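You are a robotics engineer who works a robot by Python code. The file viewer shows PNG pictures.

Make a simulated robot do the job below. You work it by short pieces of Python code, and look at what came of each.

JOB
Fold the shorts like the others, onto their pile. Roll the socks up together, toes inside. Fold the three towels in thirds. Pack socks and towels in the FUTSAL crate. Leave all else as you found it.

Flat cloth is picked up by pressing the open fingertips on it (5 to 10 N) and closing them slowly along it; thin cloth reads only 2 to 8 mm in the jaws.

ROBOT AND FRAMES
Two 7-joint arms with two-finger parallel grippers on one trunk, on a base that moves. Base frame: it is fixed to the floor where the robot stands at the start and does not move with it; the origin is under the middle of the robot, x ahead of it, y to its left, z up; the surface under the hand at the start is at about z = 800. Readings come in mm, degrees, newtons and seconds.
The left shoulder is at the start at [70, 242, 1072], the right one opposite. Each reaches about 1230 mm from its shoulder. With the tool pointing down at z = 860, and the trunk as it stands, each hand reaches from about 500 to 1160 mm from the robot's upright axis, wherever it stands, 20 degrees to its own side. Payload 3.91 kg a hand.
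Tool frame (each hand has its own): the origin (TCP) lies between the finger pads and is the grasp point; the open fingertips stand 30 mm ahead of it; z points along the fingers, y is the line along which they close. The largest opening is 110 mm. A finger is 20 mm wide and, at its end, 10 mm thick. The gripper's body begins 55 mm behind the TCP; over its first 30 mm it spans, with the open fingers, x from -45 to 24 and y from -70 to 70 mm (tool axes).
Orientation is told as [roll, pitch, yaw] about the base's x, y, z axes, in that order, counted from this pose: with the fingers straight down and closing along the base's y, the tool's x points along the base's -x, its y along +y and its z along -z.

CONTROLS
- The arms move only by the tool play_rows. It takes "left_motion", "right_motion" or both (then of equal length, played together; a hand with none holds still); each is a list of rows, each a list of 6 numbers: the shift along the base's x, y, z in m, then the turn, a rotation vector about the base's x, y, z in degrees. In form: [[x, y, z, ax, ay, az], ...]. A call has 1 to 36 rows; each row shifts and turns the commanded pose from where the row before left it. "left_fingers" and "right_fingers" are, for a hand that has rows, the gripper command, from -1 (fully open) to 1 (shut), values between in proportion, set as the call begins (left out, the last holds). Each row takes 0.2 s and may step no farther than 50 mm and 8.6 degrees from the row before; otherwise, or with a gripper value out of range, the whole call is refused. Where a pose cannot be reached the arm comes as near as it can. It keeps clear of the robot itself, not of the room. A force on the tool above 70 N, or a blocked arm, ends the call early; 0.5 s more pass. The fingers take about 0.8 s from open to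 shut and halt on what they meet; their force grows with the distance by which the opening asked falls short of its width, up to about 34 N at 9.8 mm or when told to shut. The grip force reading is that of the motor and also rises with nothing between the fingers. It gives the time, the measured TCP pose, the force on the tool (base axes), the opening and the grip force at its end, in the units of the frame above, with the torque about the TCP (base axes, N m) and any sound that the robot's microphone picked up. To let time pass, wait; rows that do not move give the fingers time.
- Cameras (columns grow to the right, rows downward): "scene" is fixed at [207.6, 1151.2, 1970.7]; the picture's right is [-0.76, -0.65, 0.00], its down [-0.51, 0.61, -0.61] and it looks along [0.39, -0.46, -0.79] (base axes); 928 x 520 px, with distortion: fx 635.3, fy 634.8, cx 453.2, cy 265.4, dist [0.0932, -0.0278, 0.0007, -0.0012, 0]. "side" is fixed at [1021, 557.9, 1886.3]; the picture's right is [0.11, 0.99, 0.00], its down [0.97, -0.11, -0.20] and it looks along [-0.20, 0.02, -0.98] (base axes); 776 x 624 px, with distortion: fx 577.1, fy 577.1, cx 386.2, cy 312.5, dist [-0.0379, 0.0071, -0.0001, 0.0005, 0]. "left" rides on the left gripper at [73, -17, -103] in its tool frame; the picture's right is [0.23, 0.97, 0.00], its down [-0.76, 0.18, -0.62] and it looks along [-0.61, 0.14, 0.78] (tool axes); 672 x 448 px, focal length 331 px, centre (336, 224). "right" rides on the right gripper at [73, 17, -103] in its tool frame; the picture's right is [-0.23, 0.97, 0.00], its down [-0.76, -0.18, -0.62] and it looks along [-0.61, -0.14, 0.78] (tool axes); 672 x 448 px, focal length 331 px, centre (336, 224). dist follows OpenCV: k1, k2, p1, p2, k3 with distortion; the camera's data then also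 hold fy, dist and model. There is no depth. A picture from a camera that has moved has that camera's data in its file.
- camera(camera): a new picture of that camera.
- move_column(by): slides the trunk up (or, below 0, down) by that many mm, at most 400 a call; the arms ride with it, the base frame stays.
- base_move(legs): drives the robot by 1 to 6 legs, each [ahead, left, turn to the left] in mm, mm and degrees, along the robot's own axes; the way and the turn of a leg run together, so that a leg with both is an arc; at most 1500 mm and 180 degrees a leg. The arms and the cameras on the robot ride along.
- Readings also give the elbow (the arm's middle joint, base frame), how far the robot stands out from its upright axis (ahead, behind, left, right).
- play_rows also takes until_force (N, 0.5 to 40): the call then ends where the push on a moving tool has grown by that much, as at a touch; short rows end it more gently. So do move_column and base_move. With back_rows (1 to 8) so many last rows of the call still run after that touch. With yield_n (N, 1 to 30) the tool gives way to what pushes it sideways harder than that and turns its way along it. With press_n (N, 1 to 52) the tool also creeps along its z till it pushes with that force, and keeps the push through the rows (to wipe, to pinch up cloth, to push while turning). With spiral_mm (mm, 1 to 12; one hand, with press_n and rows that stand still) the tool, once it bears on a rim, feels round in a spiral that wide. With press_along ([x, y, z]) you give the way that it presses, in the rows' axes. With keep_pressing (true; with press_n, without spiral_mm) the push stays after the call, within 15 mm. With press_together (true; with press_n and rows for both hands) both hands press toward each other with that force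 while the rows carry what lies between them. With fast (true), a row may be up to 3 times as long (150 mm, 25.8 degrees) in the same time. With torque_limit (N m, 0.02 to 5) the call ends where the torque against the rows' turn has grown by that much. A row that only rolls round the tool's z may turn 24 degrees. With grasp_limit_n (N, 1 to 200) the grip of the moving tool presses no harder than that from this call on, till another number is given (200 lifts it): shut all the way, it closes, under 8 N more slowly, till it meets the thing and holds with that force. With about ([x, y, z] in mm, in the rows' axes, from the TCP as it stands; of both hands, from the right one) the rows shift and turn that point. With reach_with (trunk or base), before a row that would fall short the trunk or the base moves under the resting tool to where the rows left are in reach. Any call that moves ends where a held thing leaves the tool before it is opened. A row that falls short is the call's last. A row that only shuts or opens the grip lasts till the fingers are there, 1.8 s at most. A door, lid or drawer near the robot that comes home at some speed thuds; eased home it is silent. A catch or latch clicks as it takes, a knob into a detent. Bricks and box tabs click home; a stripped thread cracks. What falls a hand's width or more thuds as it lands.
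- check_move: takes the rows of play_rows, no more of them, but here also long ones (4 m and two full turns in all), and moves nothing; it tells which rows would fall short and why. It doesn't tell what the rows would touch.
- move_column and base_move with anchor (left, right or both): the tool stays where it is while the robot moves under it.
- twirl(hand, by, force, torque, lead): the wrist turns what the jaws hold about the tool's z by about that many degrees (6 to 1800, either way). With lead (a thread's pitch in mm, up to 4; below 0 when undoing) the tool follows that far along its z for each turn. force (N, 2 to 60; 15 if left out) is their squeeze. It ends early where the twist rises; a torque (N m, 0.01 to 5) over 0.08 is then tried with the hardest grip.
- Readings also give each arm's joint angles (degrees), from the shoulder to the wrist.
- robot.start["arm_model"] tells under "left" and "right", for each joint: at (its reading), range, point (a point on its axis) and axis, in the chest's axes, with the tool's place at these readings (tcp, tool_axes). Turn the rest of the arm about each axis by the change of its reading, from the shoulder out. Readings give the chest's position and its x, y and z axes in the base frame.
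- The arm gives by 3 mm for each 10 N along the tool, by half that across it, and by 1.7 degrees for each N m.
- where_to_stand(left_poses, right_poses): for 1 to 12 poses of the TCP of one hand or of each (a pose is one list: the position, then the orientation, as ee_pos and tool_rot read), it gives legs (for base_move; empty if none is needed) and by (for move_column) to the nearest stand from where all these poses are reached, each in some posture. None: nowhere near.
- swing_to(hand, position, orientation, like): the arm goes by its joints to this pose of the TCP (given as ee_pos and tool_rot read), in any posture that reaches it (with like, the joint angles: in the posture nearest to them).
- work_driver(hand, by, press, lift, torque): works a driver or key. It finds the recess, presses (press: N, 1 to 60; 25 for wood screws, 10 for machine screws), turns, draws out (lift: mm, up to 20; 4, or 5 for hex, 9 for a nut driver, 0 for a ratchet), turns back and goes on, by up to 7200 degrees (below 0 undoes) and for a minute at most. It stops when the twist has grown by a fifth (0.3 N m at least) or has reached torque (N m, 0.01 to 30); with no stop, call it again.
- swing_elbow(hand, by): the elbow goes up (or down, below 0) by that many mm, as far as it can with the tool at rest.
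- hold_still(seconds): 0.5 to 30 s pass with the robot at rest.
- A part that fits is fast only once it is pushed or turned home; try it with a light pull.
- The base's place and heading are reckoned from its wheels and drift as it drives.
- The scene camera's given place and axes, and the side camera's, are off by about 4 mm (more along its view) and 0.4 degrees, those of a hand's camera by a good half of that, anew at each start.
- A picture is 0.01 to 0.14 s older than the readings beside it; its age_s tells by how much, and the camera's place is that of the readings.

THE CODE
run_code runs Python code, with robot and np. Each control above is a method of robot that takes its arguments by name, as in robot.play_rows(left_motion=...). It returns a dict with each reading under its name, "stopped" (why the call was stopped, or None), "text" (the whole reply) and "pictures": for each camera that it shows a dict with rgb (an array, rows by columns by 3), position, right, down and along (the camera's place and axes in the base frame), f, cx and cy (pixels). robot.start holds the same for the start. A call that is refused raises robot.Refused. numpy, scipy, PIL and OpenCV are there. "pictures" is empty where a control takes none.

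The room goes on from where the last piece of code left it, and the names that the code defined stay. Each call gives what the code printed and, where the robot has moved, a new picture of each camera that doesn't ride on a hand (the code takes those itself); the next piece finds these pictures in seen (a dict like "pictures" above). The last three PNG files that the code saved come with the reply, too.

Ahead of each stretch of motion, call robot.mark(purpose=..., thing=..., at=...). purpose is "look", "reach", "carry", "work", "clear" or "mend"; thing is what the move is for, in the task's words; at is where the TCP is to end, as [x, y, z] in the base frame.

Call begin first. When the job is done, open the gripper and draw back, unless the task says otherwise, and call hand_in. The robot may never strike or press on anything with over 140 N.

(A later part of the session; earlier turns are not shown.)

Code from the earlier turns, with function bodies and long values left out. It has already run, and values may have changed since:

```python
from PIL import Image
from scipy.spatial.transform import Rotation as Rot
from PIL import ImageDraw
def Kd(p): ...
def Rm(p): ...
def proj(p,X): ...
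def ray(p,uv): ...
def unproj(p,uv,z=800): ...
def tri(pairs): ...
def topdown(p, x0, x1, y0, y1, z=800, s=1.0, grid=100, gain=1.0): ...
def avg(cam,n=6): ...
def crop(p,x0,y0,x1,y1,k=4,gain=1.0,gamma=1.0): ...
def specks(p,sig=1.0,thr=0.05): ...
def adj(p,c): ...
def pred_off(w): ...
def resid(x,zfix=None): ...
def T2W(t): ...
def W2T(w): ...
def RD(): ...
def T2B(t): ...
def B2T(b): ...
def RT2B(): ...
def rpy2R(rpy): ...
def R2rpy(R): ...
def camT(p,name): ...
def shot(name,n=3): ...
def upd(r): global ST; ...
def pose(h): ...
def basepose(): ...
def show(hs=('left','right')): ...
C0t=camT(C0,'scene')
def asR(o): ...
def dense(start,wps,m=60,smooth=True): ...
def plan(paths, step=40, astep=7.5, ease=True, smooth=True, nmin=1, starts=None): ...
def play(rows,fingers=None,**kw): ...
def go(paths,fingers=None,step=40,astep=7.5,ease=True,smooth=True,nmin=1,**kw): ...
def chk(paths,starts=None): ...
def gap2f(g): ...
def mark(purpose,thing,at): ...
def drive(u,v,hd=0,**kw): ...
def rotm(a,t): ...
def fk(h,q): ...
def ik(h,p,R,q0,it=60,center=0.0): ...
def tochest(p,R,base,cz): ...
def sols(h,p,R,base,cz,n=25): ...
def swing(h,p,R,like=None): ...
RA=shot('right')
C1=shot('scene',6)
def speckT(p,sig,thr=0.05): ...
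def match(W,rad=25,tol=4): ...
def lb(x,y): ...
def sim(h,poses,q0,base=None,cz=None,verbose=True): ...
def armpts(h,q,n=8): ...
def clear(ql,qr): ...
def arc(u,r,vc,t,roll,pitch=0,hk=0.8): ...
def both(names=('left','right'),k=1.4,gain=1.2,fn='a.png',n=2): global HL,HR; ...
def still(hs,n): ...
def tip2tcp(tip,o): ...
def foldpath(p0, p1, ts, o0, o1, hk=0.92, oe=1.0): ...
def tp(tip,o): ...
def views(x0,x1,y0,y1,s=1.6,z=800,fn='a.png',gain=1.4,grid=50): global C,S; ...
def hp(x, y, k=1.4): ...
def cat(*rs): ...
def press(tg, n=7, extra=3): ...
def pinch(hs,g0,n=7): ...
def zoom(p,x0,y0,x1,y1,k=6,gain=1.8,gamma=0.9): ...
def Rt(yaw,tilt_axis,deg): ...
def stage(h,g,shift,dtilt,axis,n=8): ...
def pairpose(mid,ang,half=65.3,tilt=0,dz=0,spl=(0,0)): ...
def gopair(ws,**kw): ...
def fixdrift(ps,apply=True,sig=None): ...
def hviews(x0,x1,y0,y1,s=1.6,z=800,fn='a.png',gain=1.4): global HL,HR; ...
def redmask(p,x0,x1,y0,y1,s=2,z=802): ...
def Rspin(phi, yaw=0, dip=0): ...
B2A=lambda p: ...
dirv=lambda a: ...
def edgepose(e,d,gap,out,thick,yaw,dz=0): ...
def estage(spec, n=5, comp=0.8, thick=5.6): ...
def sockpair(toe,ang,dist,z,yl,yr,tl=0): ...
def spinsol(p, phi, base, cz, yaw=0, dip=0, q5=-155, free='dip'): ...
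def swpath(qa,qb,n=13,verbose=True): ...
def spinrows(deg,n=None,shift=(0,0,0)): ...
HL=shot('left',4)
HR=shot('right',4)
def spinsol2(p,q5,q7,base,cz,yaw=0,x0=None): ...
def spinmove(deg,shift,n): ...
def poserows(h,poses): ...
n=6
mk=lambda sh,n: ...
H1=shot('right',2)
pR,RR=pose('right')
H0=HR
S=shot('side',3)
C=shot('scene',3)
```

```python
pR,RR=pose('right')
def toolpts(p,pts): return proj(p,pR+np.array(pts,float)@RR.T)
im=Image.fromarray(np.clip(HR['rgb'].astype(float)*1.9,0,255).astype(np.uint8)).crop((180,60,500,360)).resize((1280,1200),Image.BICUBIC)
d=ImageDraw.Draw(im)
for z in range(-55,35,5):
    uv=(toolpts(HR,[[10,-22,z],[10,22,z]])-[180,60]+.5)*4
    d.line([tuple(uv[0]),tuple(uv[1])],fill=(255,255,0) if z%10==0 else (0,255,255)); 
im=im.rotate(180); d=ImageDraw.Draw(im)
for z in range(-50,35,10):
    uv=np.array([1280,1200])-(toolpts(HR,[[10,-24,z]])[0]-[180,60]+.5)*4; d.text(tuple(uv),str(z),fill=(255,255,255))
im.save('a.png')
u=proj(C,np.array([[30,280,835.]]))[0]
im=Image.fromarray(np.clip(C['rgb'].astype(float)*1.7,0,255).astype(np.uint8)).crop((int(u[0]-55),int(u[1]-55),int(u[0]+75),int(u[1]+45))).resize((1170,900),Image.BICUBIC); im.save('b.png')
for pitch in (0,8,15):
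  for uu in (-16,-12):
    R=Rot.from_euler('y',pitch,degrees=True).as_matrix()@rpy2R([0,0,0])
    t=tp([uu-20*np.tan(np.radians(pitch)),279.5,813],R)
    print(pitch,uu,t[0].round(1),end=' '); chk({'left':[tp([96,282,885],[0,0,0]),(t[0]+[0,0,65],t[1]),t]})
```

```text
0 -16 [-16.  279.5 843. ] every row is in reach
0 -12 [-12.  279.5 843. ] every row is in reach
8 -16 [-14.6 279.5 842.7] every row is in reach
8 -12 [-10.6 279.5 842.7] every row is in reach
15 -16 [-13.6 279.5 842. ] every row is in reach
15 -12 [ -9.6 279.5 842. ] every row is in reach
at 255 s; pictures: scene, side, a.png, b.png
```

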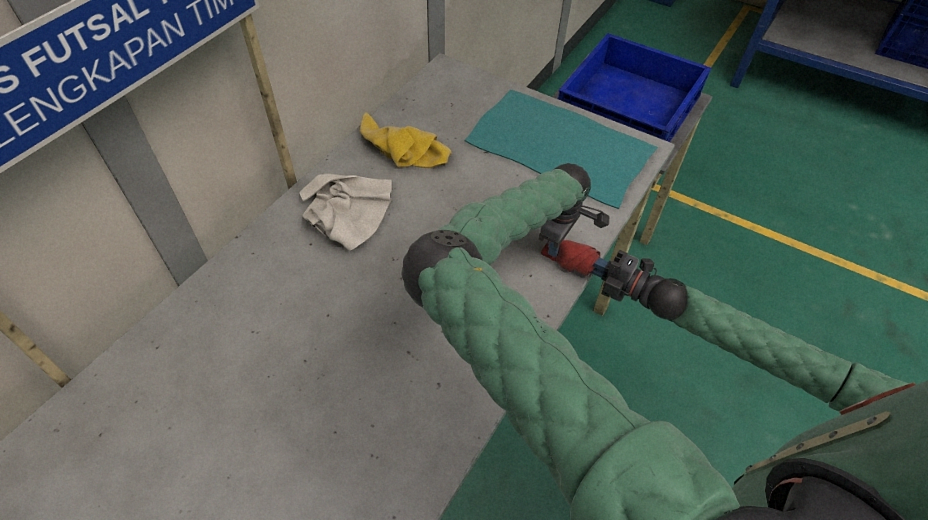

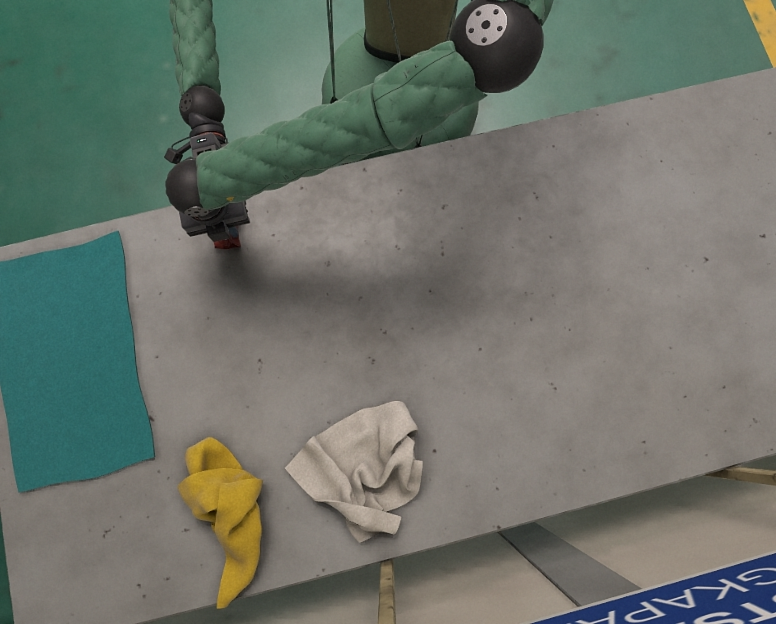

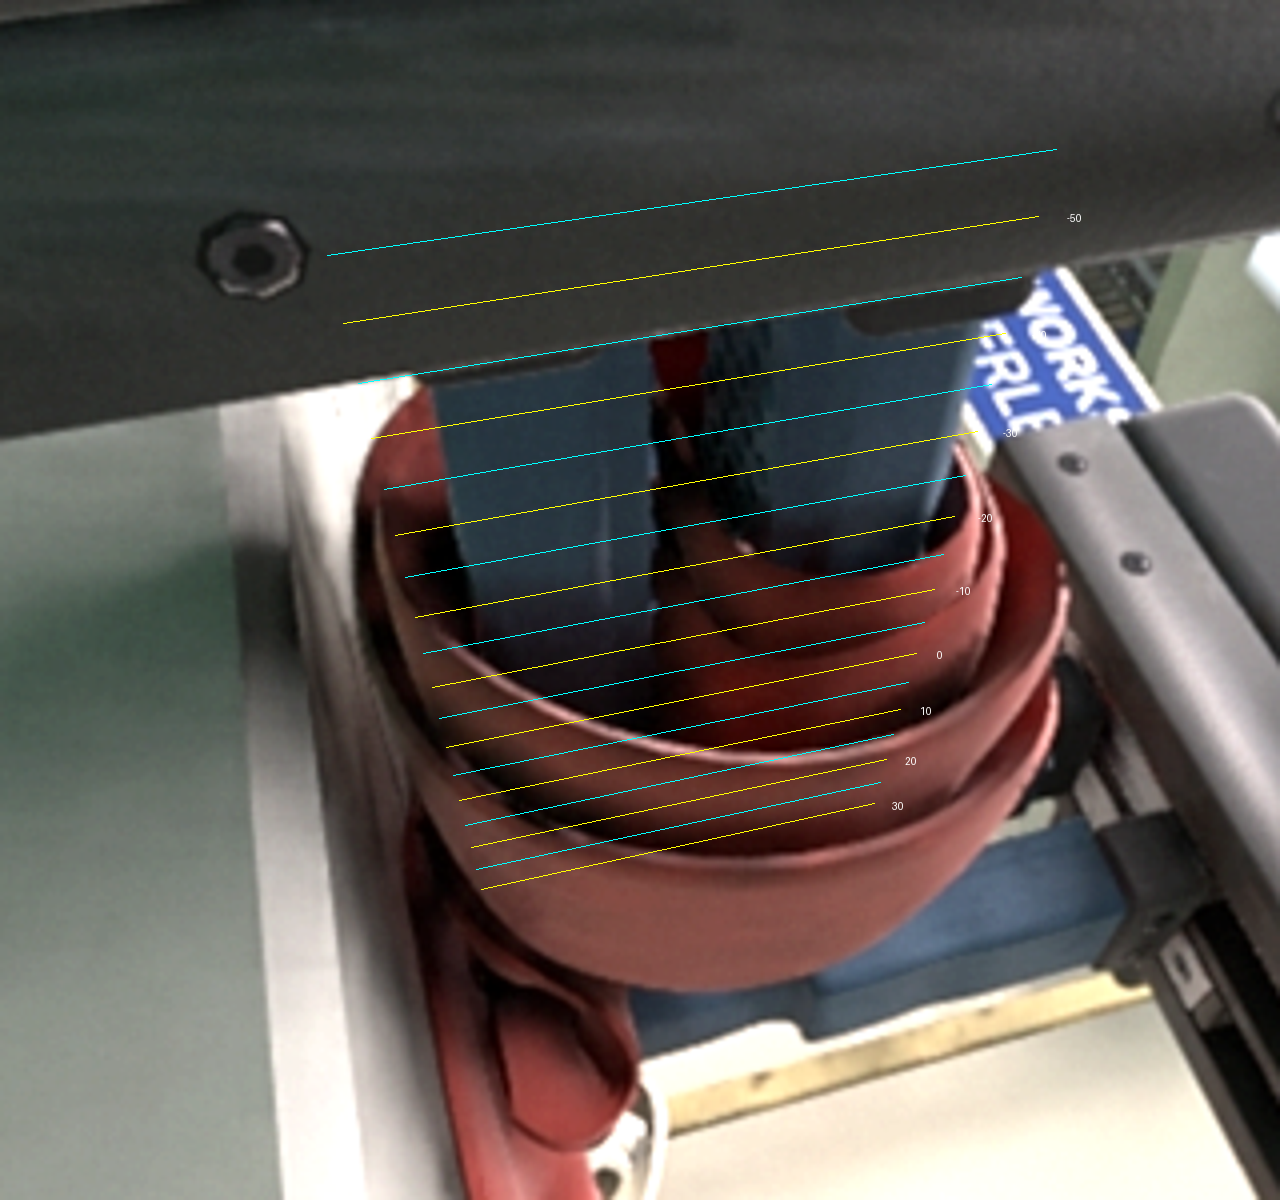

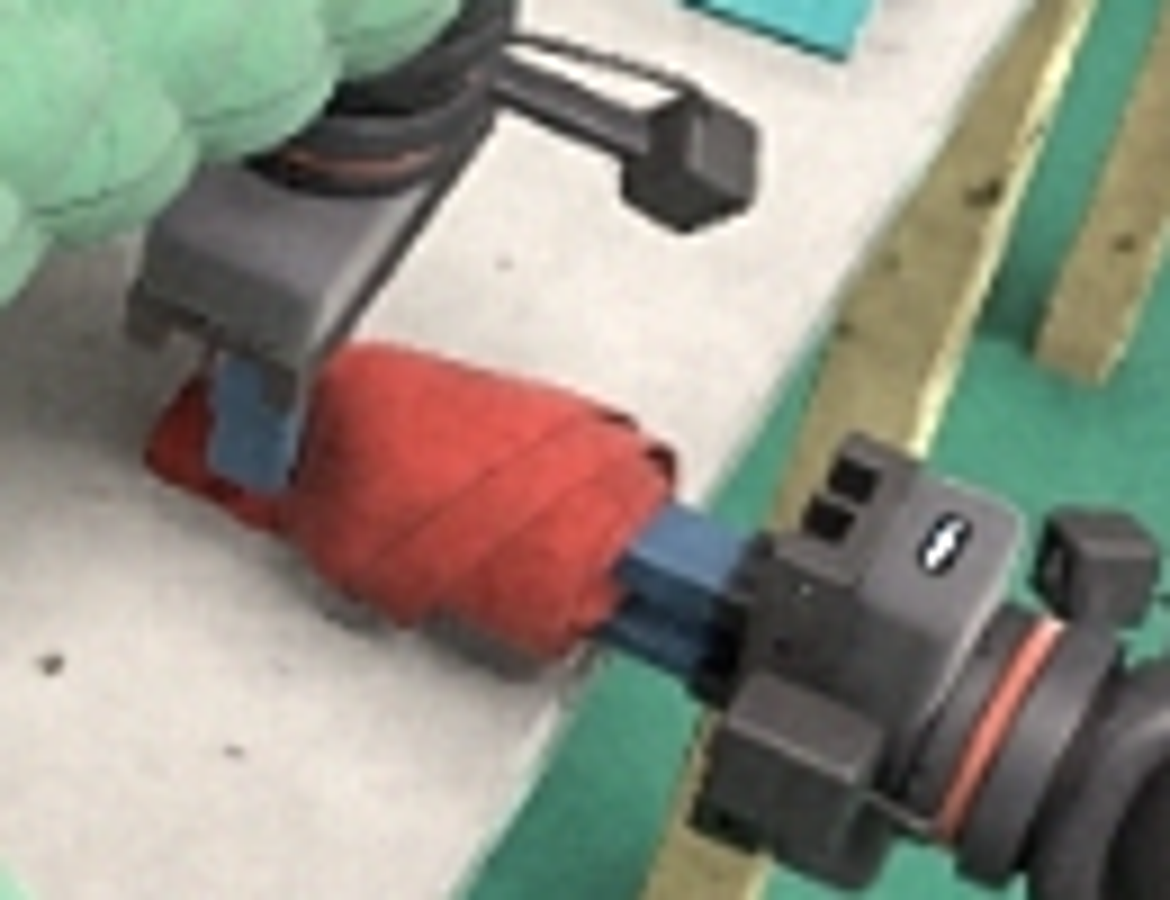

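```python
Rs_=Rot.from_euler('y',6,degrees=True).as_matrix()@rpy2R([0,0,0])
def stp(u,z): return tp([u+(z-833)*np.tan(np.radians(6)),279.5,z],Rs_)
mark('mend','socks',stp(-16.5,809)[0])
rows=plan({'left':[tp([96,282,860],[0,0,0]),tp([70,281,890],Rot.from_euler('y',2,degrees=True).as_matrix()@rpy2R([0,0,0])),tp([10,280,890],Rs_),stp(-16.5,872)]},step=30)
r=play(cat(still(['left'],2),rows),{'left':gap2f(36)},grasp_limit_n=200); show(['left','right'])
both(fn='a.png',gain=1.5)
Image.fromarray(HL['rgb']).rotate(180).resize((1344,896)).save('b.png')
```

```text
t 258.0 stopped None base [-532.7  794.7  -25.4] chest z 1403.6
left [ -8.8 279.3 901.4] [0.2 5.8 0. ] F [ 0.5 -0.3  0.1] gap 35.9 grip 0.1 q [77, 2, -108, 79, 86, -69, 104] elb [ 101.  745. 1273.]
right [ 15.9 279.5 832.6] [-89.   -1.5  90.3] F [-2.5  2.4  0. ] gap 8.1 grip 0.3 q [-4, 26, -18, 98, 146, -7, 148] elb [-671.  343.  912.]
at 258 s; pictures: scene, side, a.png, b.png
```

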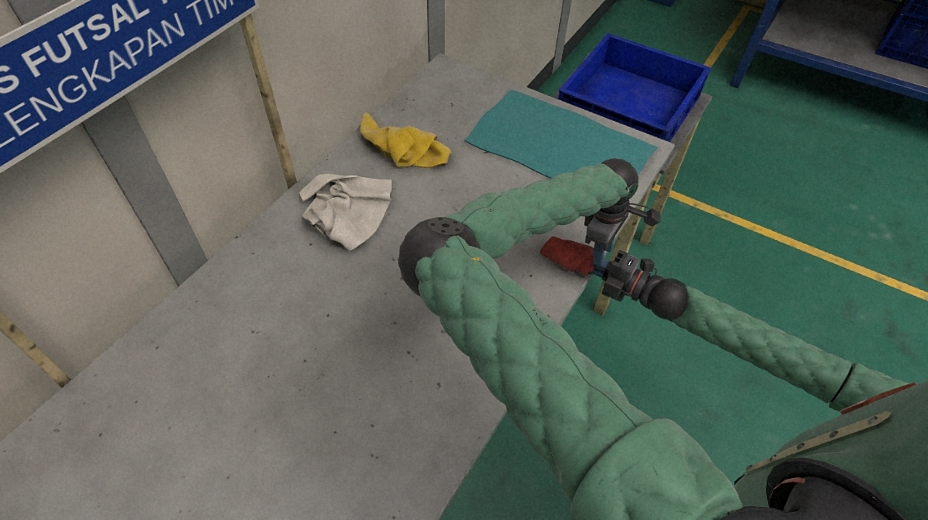

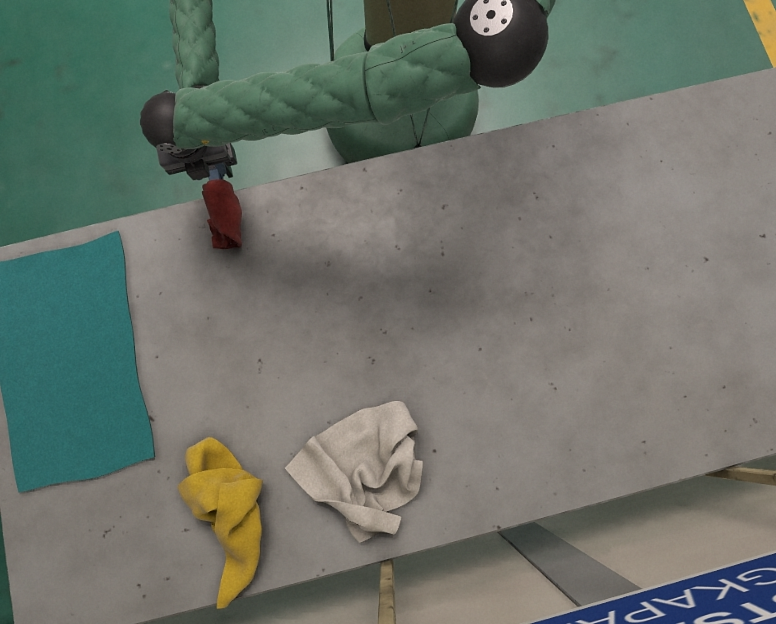

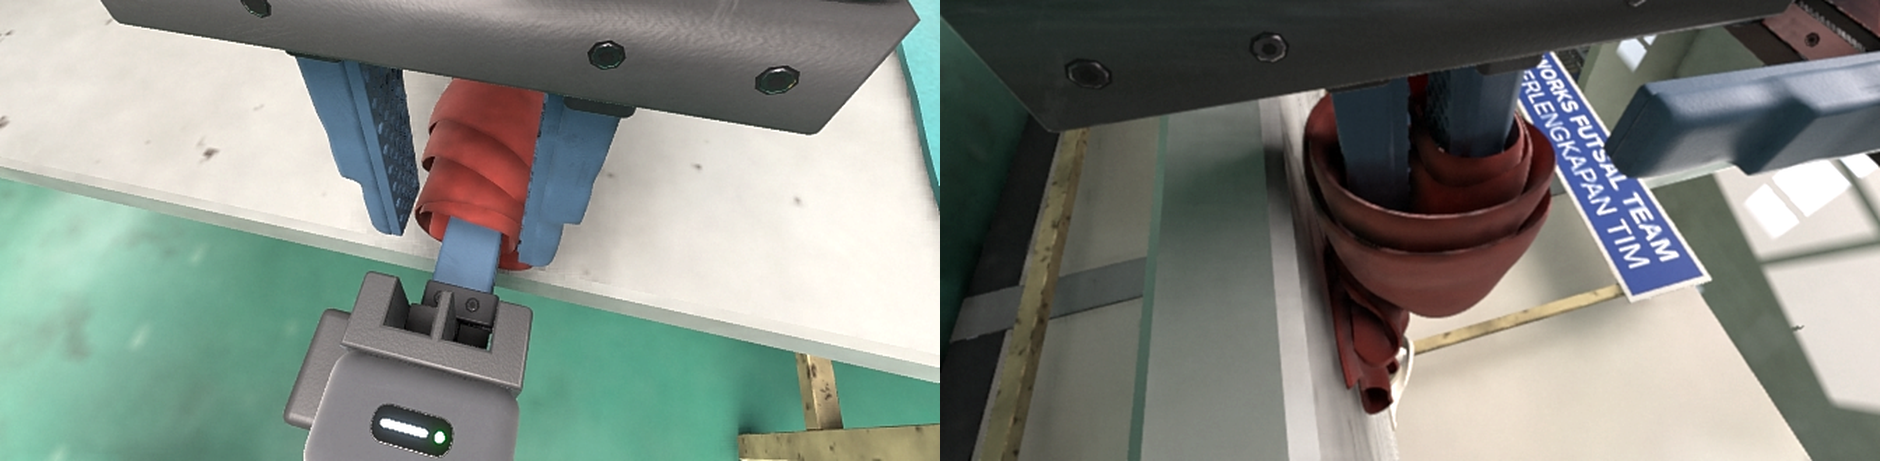

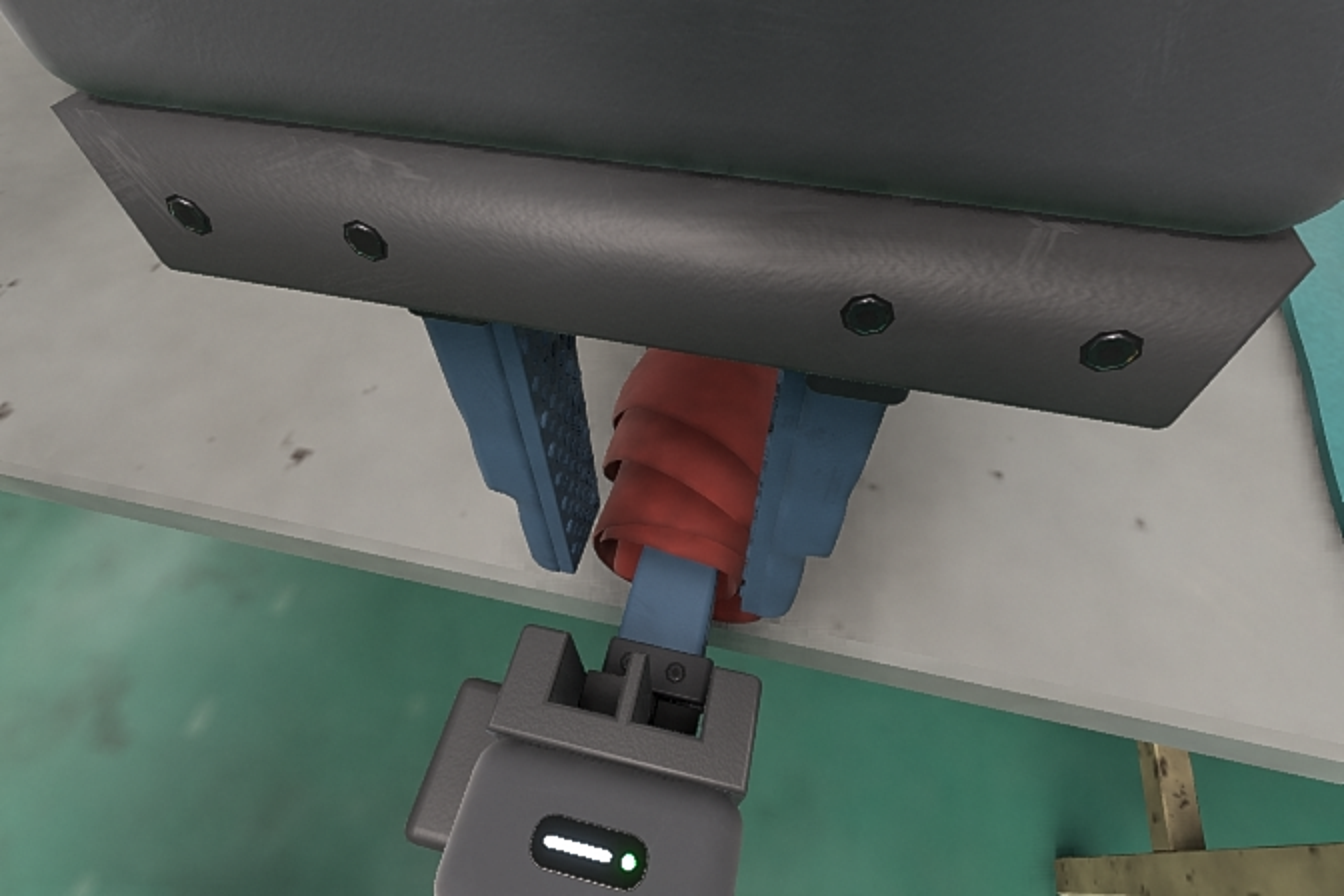

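```python
mark('mend','socks',stp(10,809)[0])
r=go({'left':[stp(-18.5,809)]},step=16,until_force=6); show(['left','right'])
if not r['stopped']:
    PL=[stp(-17,809),stp(-15,809),stp(-13,809)]+[stp(-13+5*k,809) for k in range(1,5)]
    r=play({'left':poserows('left',PL)},{'left':gap2f(23.5)}); show(['left','right'])
both(fn='a.png',gain=1.5)
S=shot('side',3);C=shot('scene',3)
Image.fromarray(np.hstack([np.array(topdown(S,-50,200,180,400,s=3,z=825,gain=1.5,grid=25)),np.array(topdown(C,-50,200,180,400,s=3,z=825,gain=1.5,grid=25))])).save('b.png')
```

```text
t 261.0 stopped None base [-532.7  794.7  -25.4] chest z 1404.0
left [-17.7 279.8 839.4] [-0.   6.2 -0.1] F [ 0.2 -0.1 -0.2] gap 35.9 grip 0.1 q [73, 0, -109, 75, 84, -66, 103] elb [  84.  737. 1234.]
right [ 15.8 279.4 832.6] [-89.   -1.5  90.3] F [-2.3  2.5  0. ] gap 8.1 grip 0.1 q [-4, 26, -18, 98, 146, -7, 148] elb [-671.  343.  913.]
t 262.7 stopped None base [-532.7  794.7  -25.4] chest z 1404.0
left [  7.  278.8 839.1] [ 0.1  6.3 -0.1] F [-1.   0.2 -0.2] gap 24.1 grip 0.1 q [73, 1, -108, 72, 84, -66, 100] elb [  85.  741. 1232.]
right [ 16.2 279.4 832.7] [-89.   -1.5  90.3] F [-1.   2.1  0.3] gap 8.1 grip 0.4 q [-4, 26, -18, 98, 146, -7, 148] elb [-671.  343.  913.]
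at 265 s; pictures: scene, side, a.png, b.png
```

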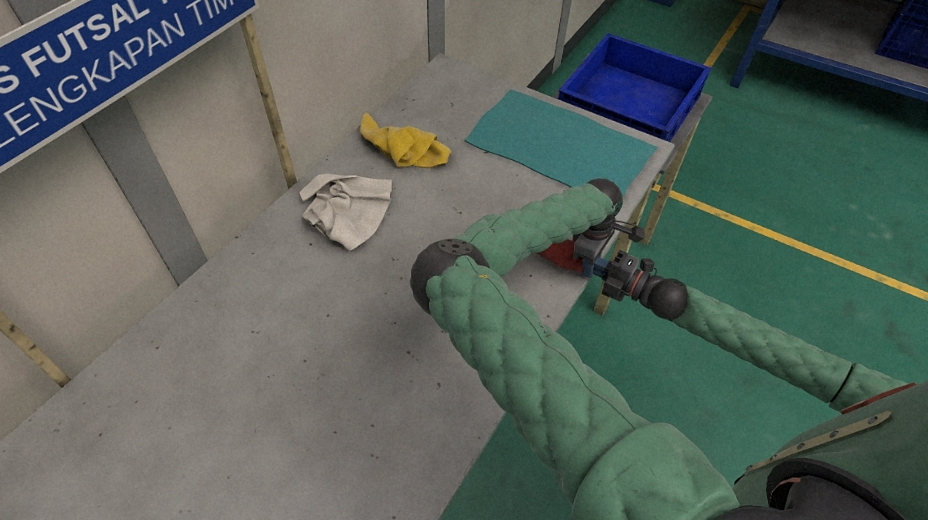

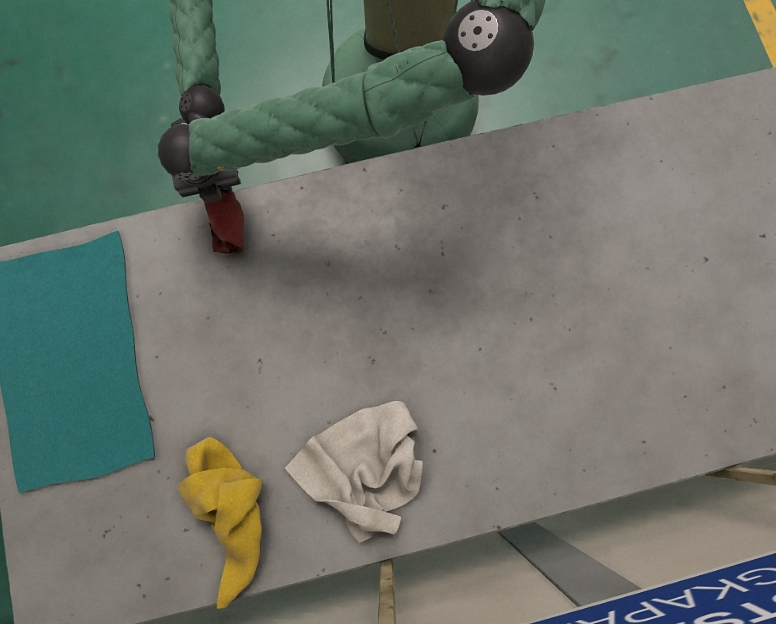

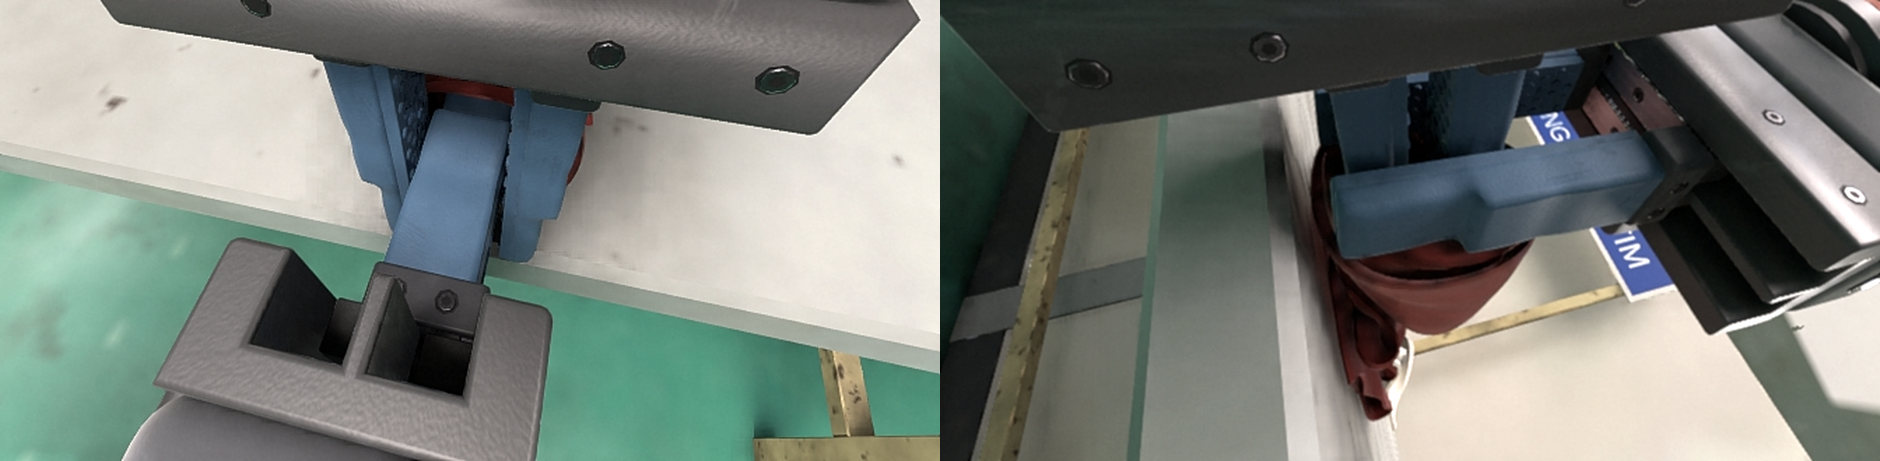

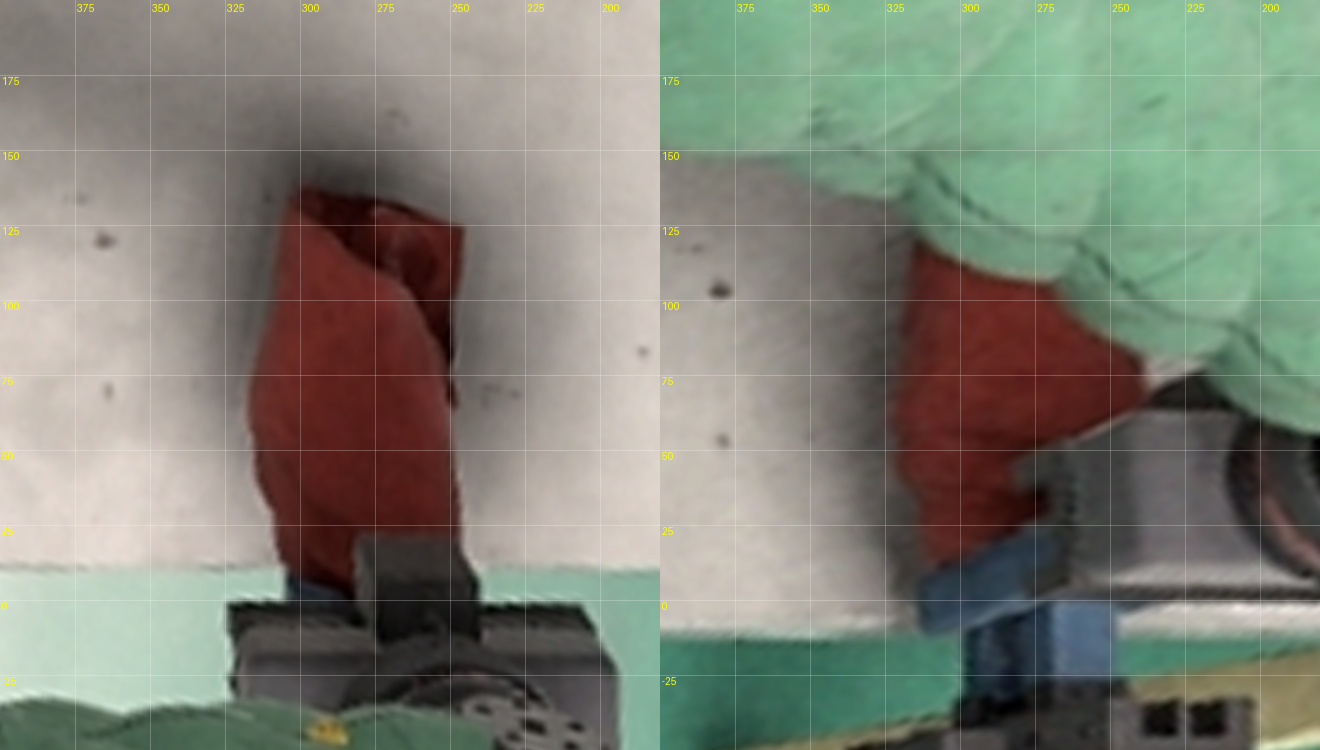

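```python
pR,RR=pose('right'); pL,RL=pose('left')
mark('clear','socks',pL+[55,0,0])
n=8
r=play({'left':mk([58,0,0],n),'right':mk([-45,0,0],n)}); show(['left','right'])
r=go({'left':[(pL+[50,0,12],RL),(pL+[42,0,75],rpy2R([0,3,0]))]},step=30); show(['left'])
both(fn='a.png',gain=1.4)
S=shot('side',3);C=shot('scene',3)
Image.fromarray(np.hstack([np.array(topdown(S,0,250,180,400,s=3,z=825,gain=1.6,grid=25)),np.array(topdown(C,0,250,180,400,s=3,z=825,gain=1.6,grid=25))])).save('b.png')
u=proj(HR,np.array([[80,280,825.]]))[0]
Image.fromarray(np.clip(HR['rgb'].astype(float)*2.2,0,255).astype(np.uint8)).crop((int(u[0]-110),int(u[1]-110),int(u[0]+110),int(u[1]+110))).resize((880,880),Image.BICUBIC).rotate(270).save('c.png')
```

```text
t 266.5 stopped None base [-532.7  794.7  -25.4] chest z 1403.9
left [ 65.2 279.5 839. ] [ 0.   5.7 -0.1] F [ 0.5 -0.2  0. ] gap 24.1 grip 0.0 q [73, 1, -108, 67, 86, -66, 93] elb [  88.  746. 1234.]
right [-30.  279.2 832.5] [-89.   -1.5  90.3] F [-2.7  2.4  0.3] gap 8.1 grip 0.0 q [-9, 27, -16, 102, 146, -8, 148] elb [-714.  352.  919.]
t 268.0 stopped None base [-532.7  794.7  -25.4] chest z 1404.5
left [ 48.9 277.3 913.9] [-0.   3.5 -0.1] F [ 0.4 -0.1  0. ] gap 24.1 grip 0.2 q [78, 3, -107, 75, 86, -70, 100] elb [ 107.  751. 1283.]
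at 268 s; pictures: scene, side, a.png, b.png, c.png
```

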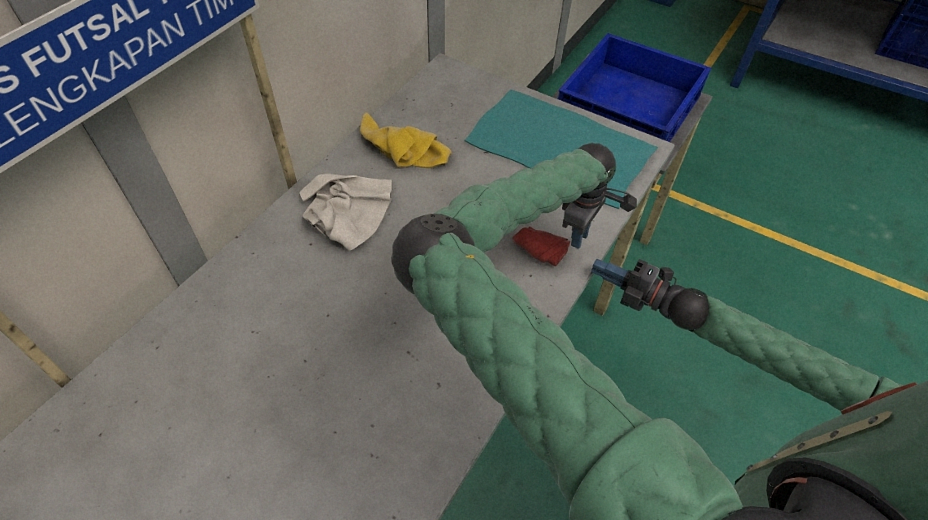

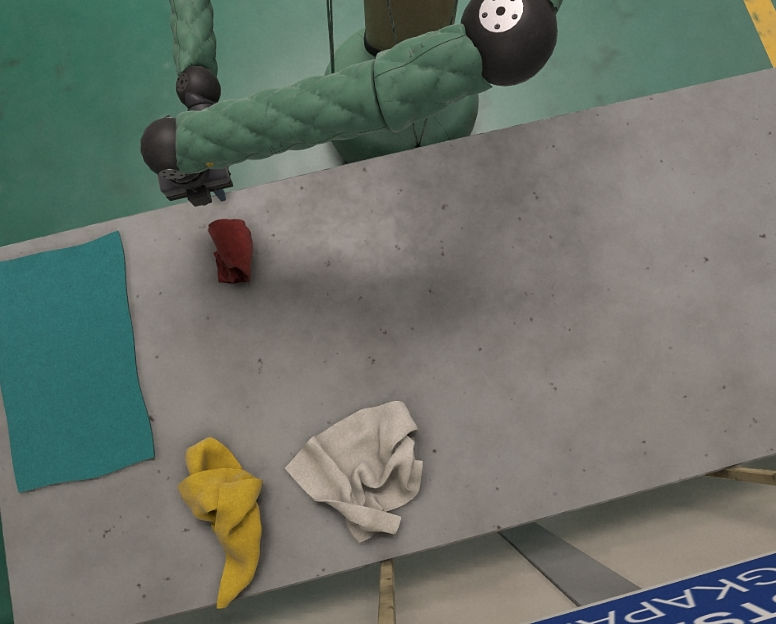

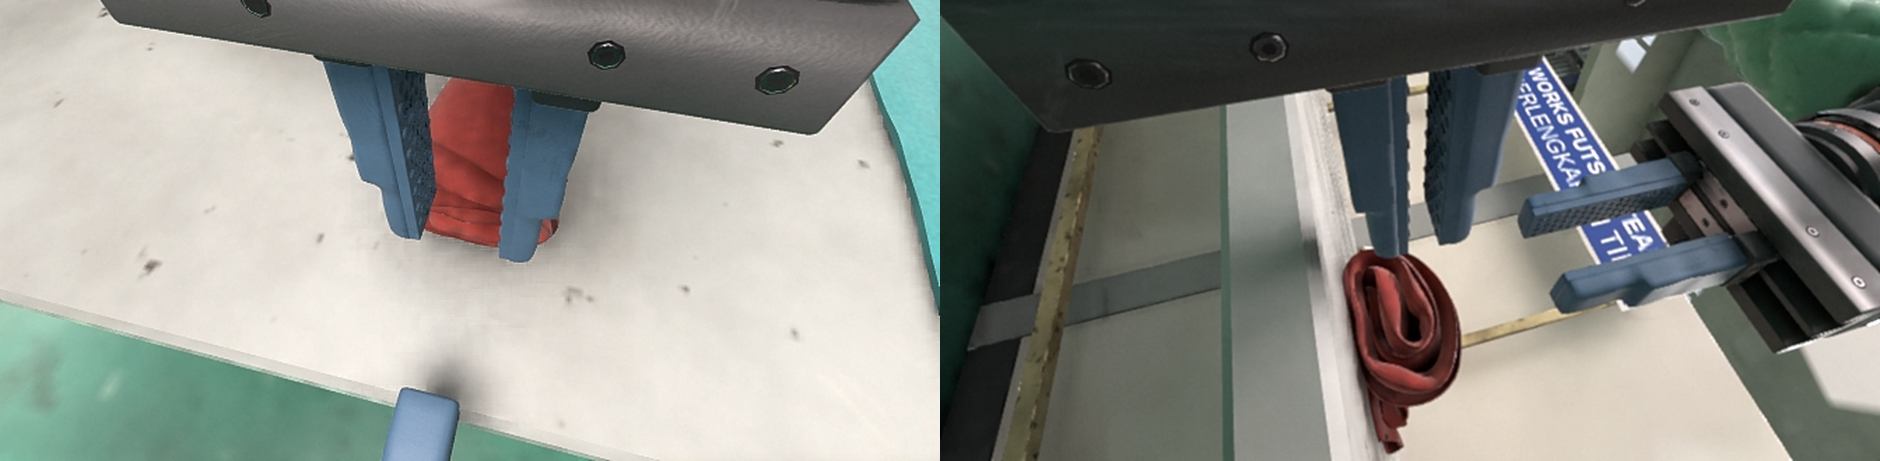

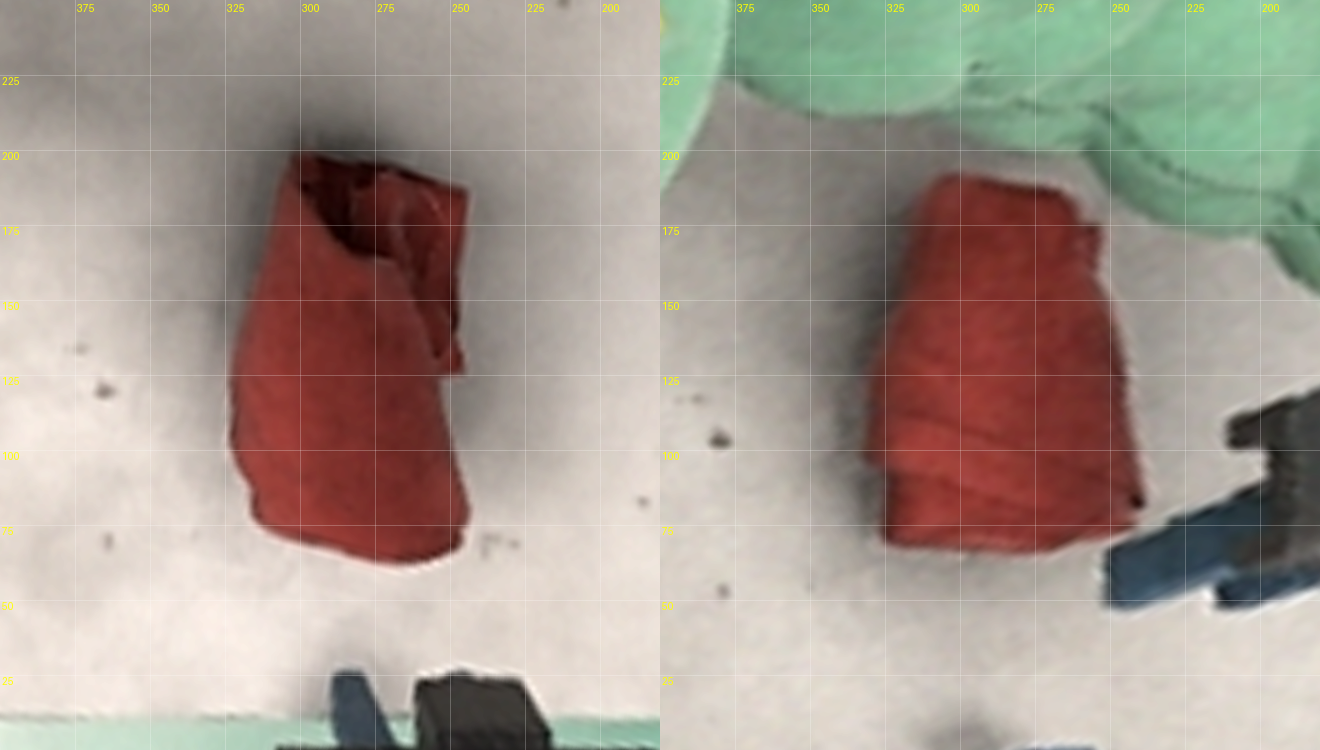

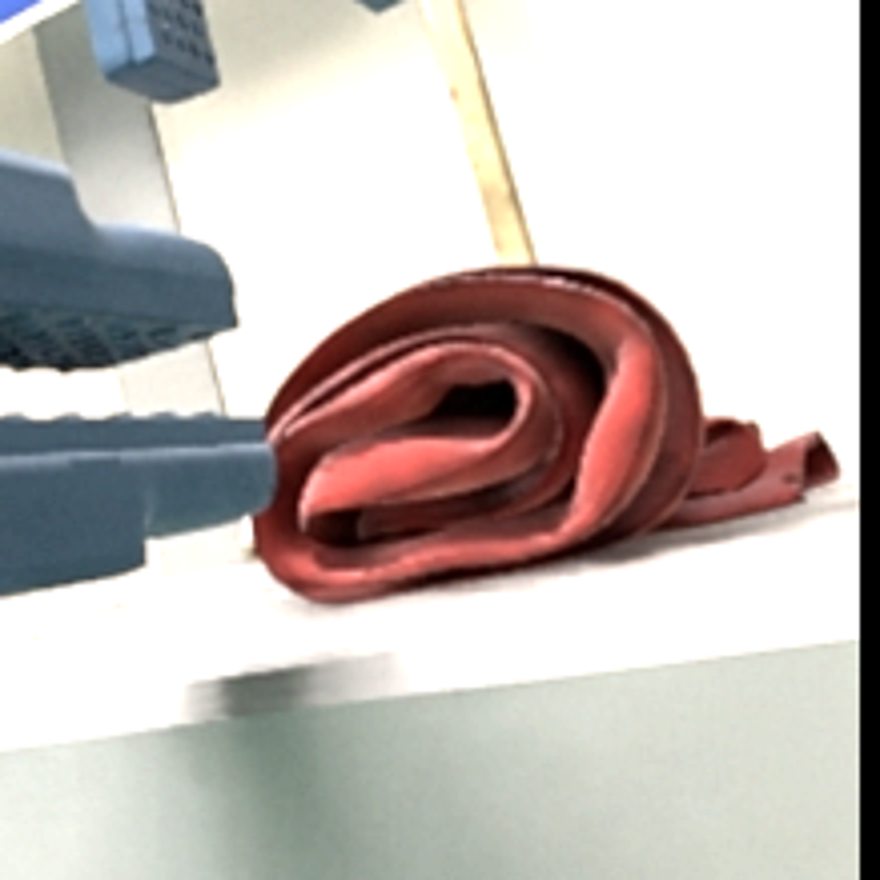

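```python
S=shot('side',6);C=shot('scene',6)
print(S['position'],C['position'])
topdown(S,440,790,60,580,s=3.0,z=810,gain=1.3,grid=50).save('a.png')
topdown(C,440,790,60,580,s=3.0,z=810,gain=1.3,grid=50).save('b.png')
```

```text
[ 531.78739842  491.07320587 1886.47385648] [-196.1097951  1189.29135444 1969.93510959]
at 268 s; pictures: a.png, b.png
```

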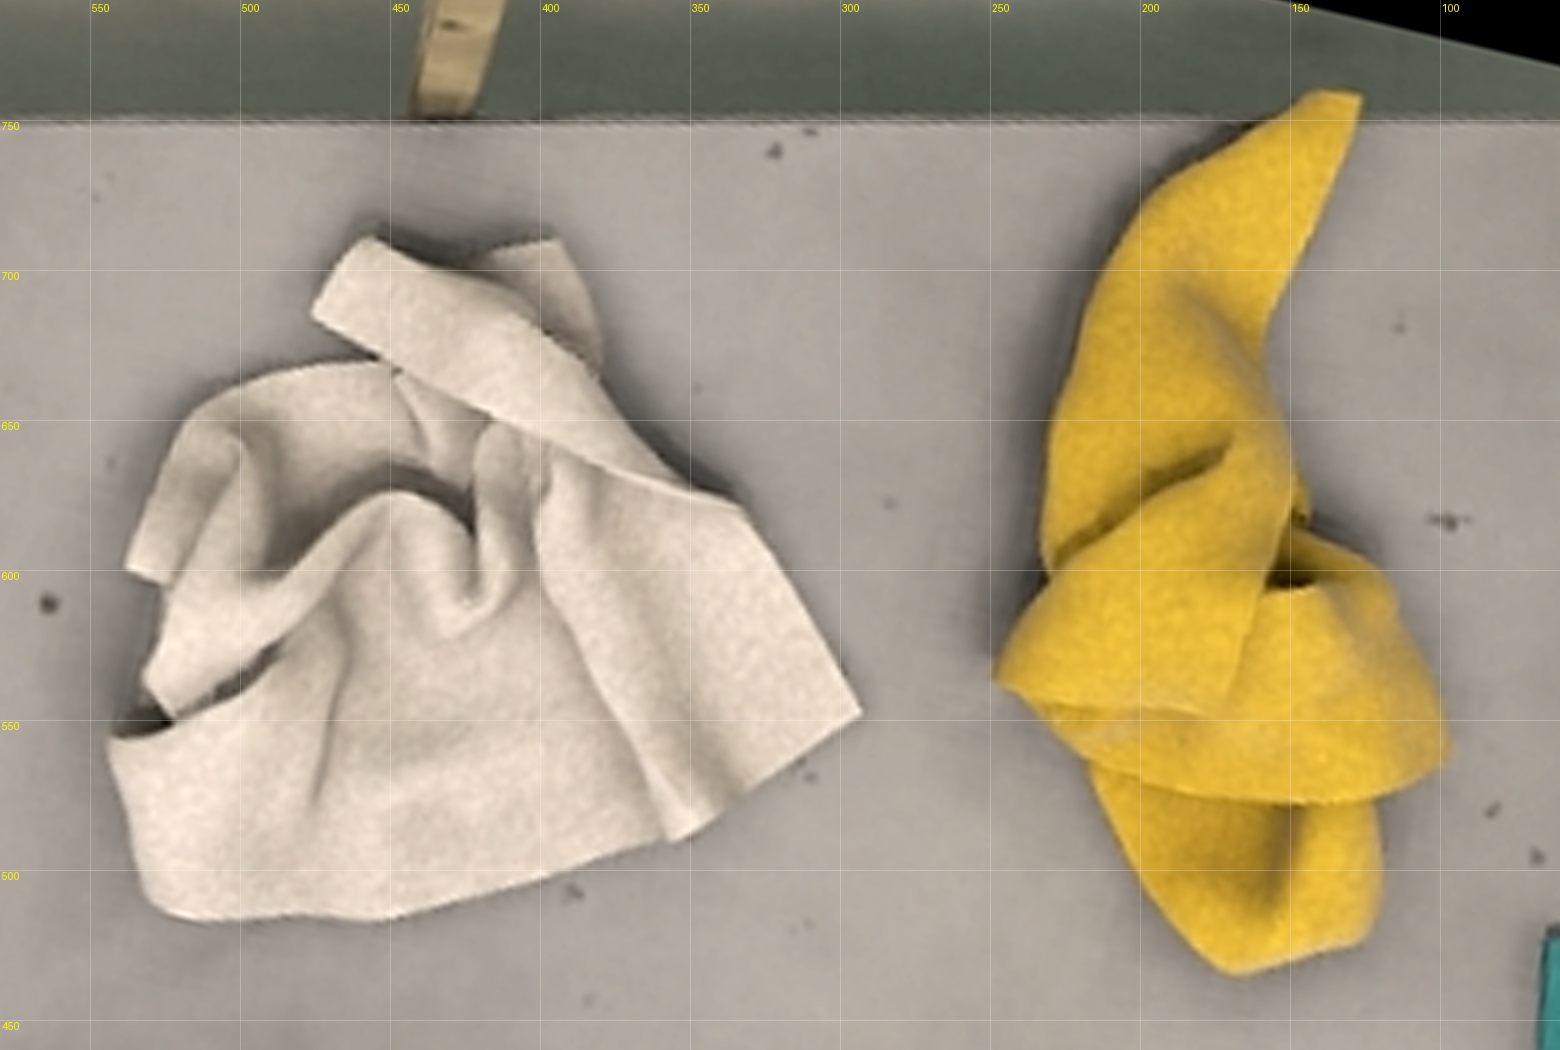

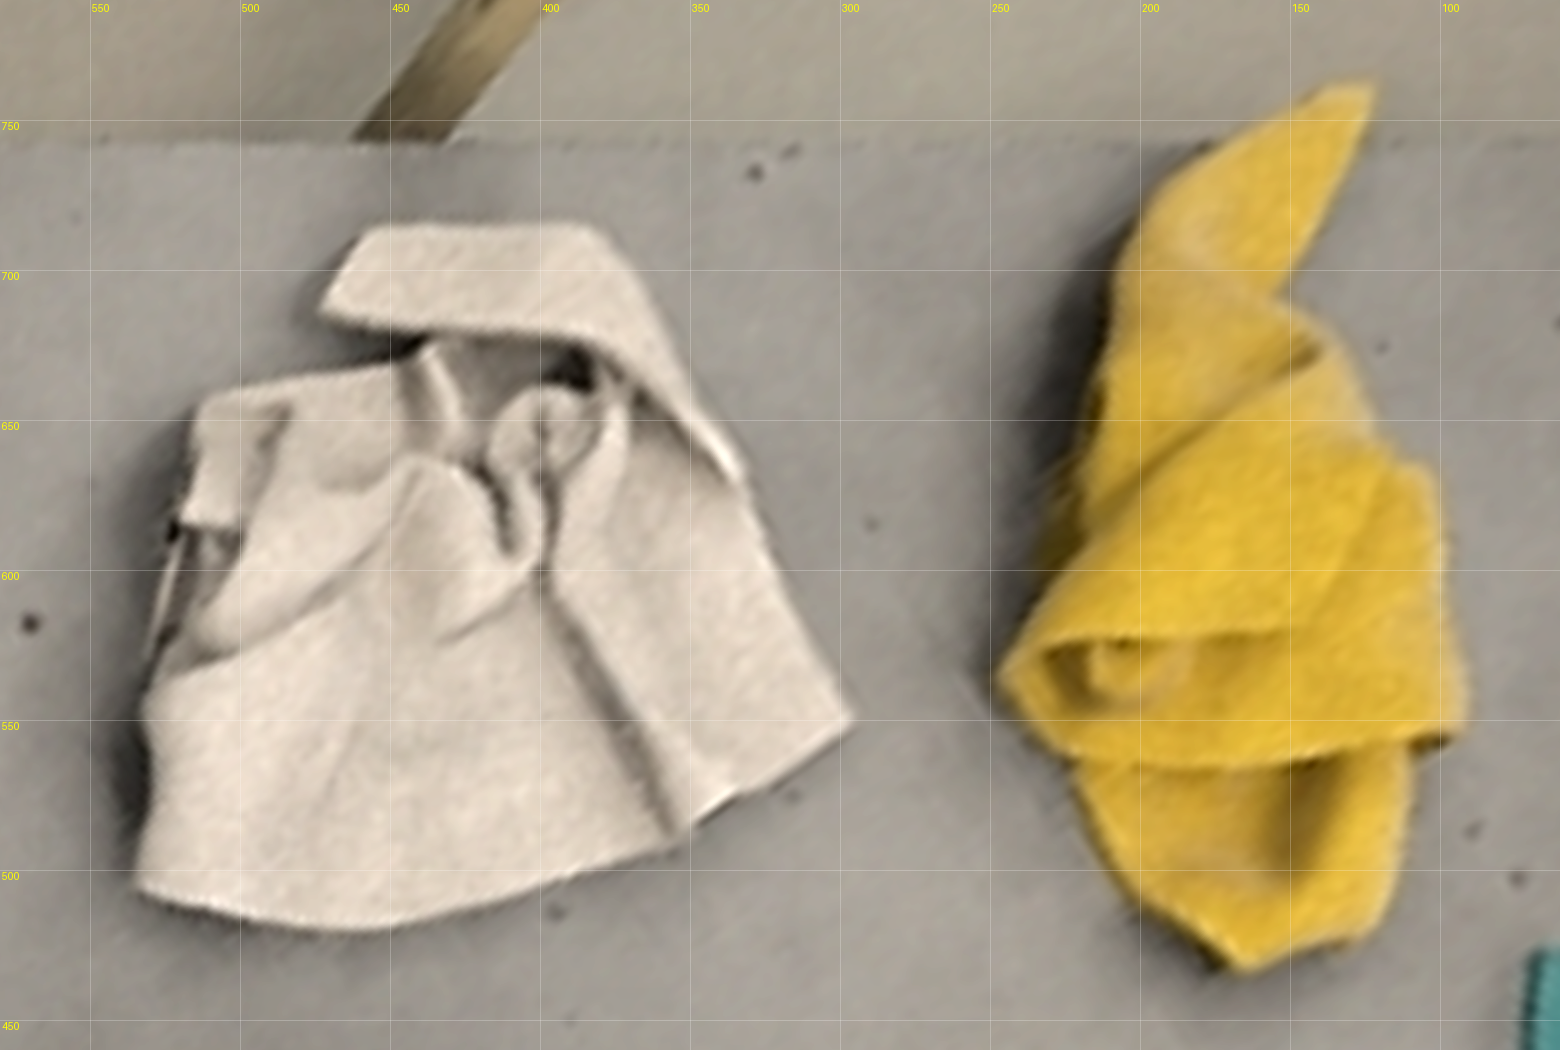

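```python
crop(C,530,10,740,170,6,1.7).save('a.png')
a=topdown(C,-100,550,-750,-150,s=1.4,z=805,gain=1.8,grid=50)
print(type(RA),type(C1),type(C0t))
ims=[np.array(a)]
for p in (RA,):
    print(p['position'])
    ims.append(np.array(topdown(p,-100,550,-750,-150,s=1.4,z=805,gain=1.5,grid=50)))
Image.fromarray(np.hstack(ims)).save('b.png')
Image.fromarray(RA['rgb']).rotate(180).resize((1344,896)).save('c.png')
```

```text
<class 'dict'> <class 'dict'> <class 'dict'>
[ 111.76144796   12.12059197 1412.3       ]
at 268 s; pictures: a.png, b.png, c.png
```

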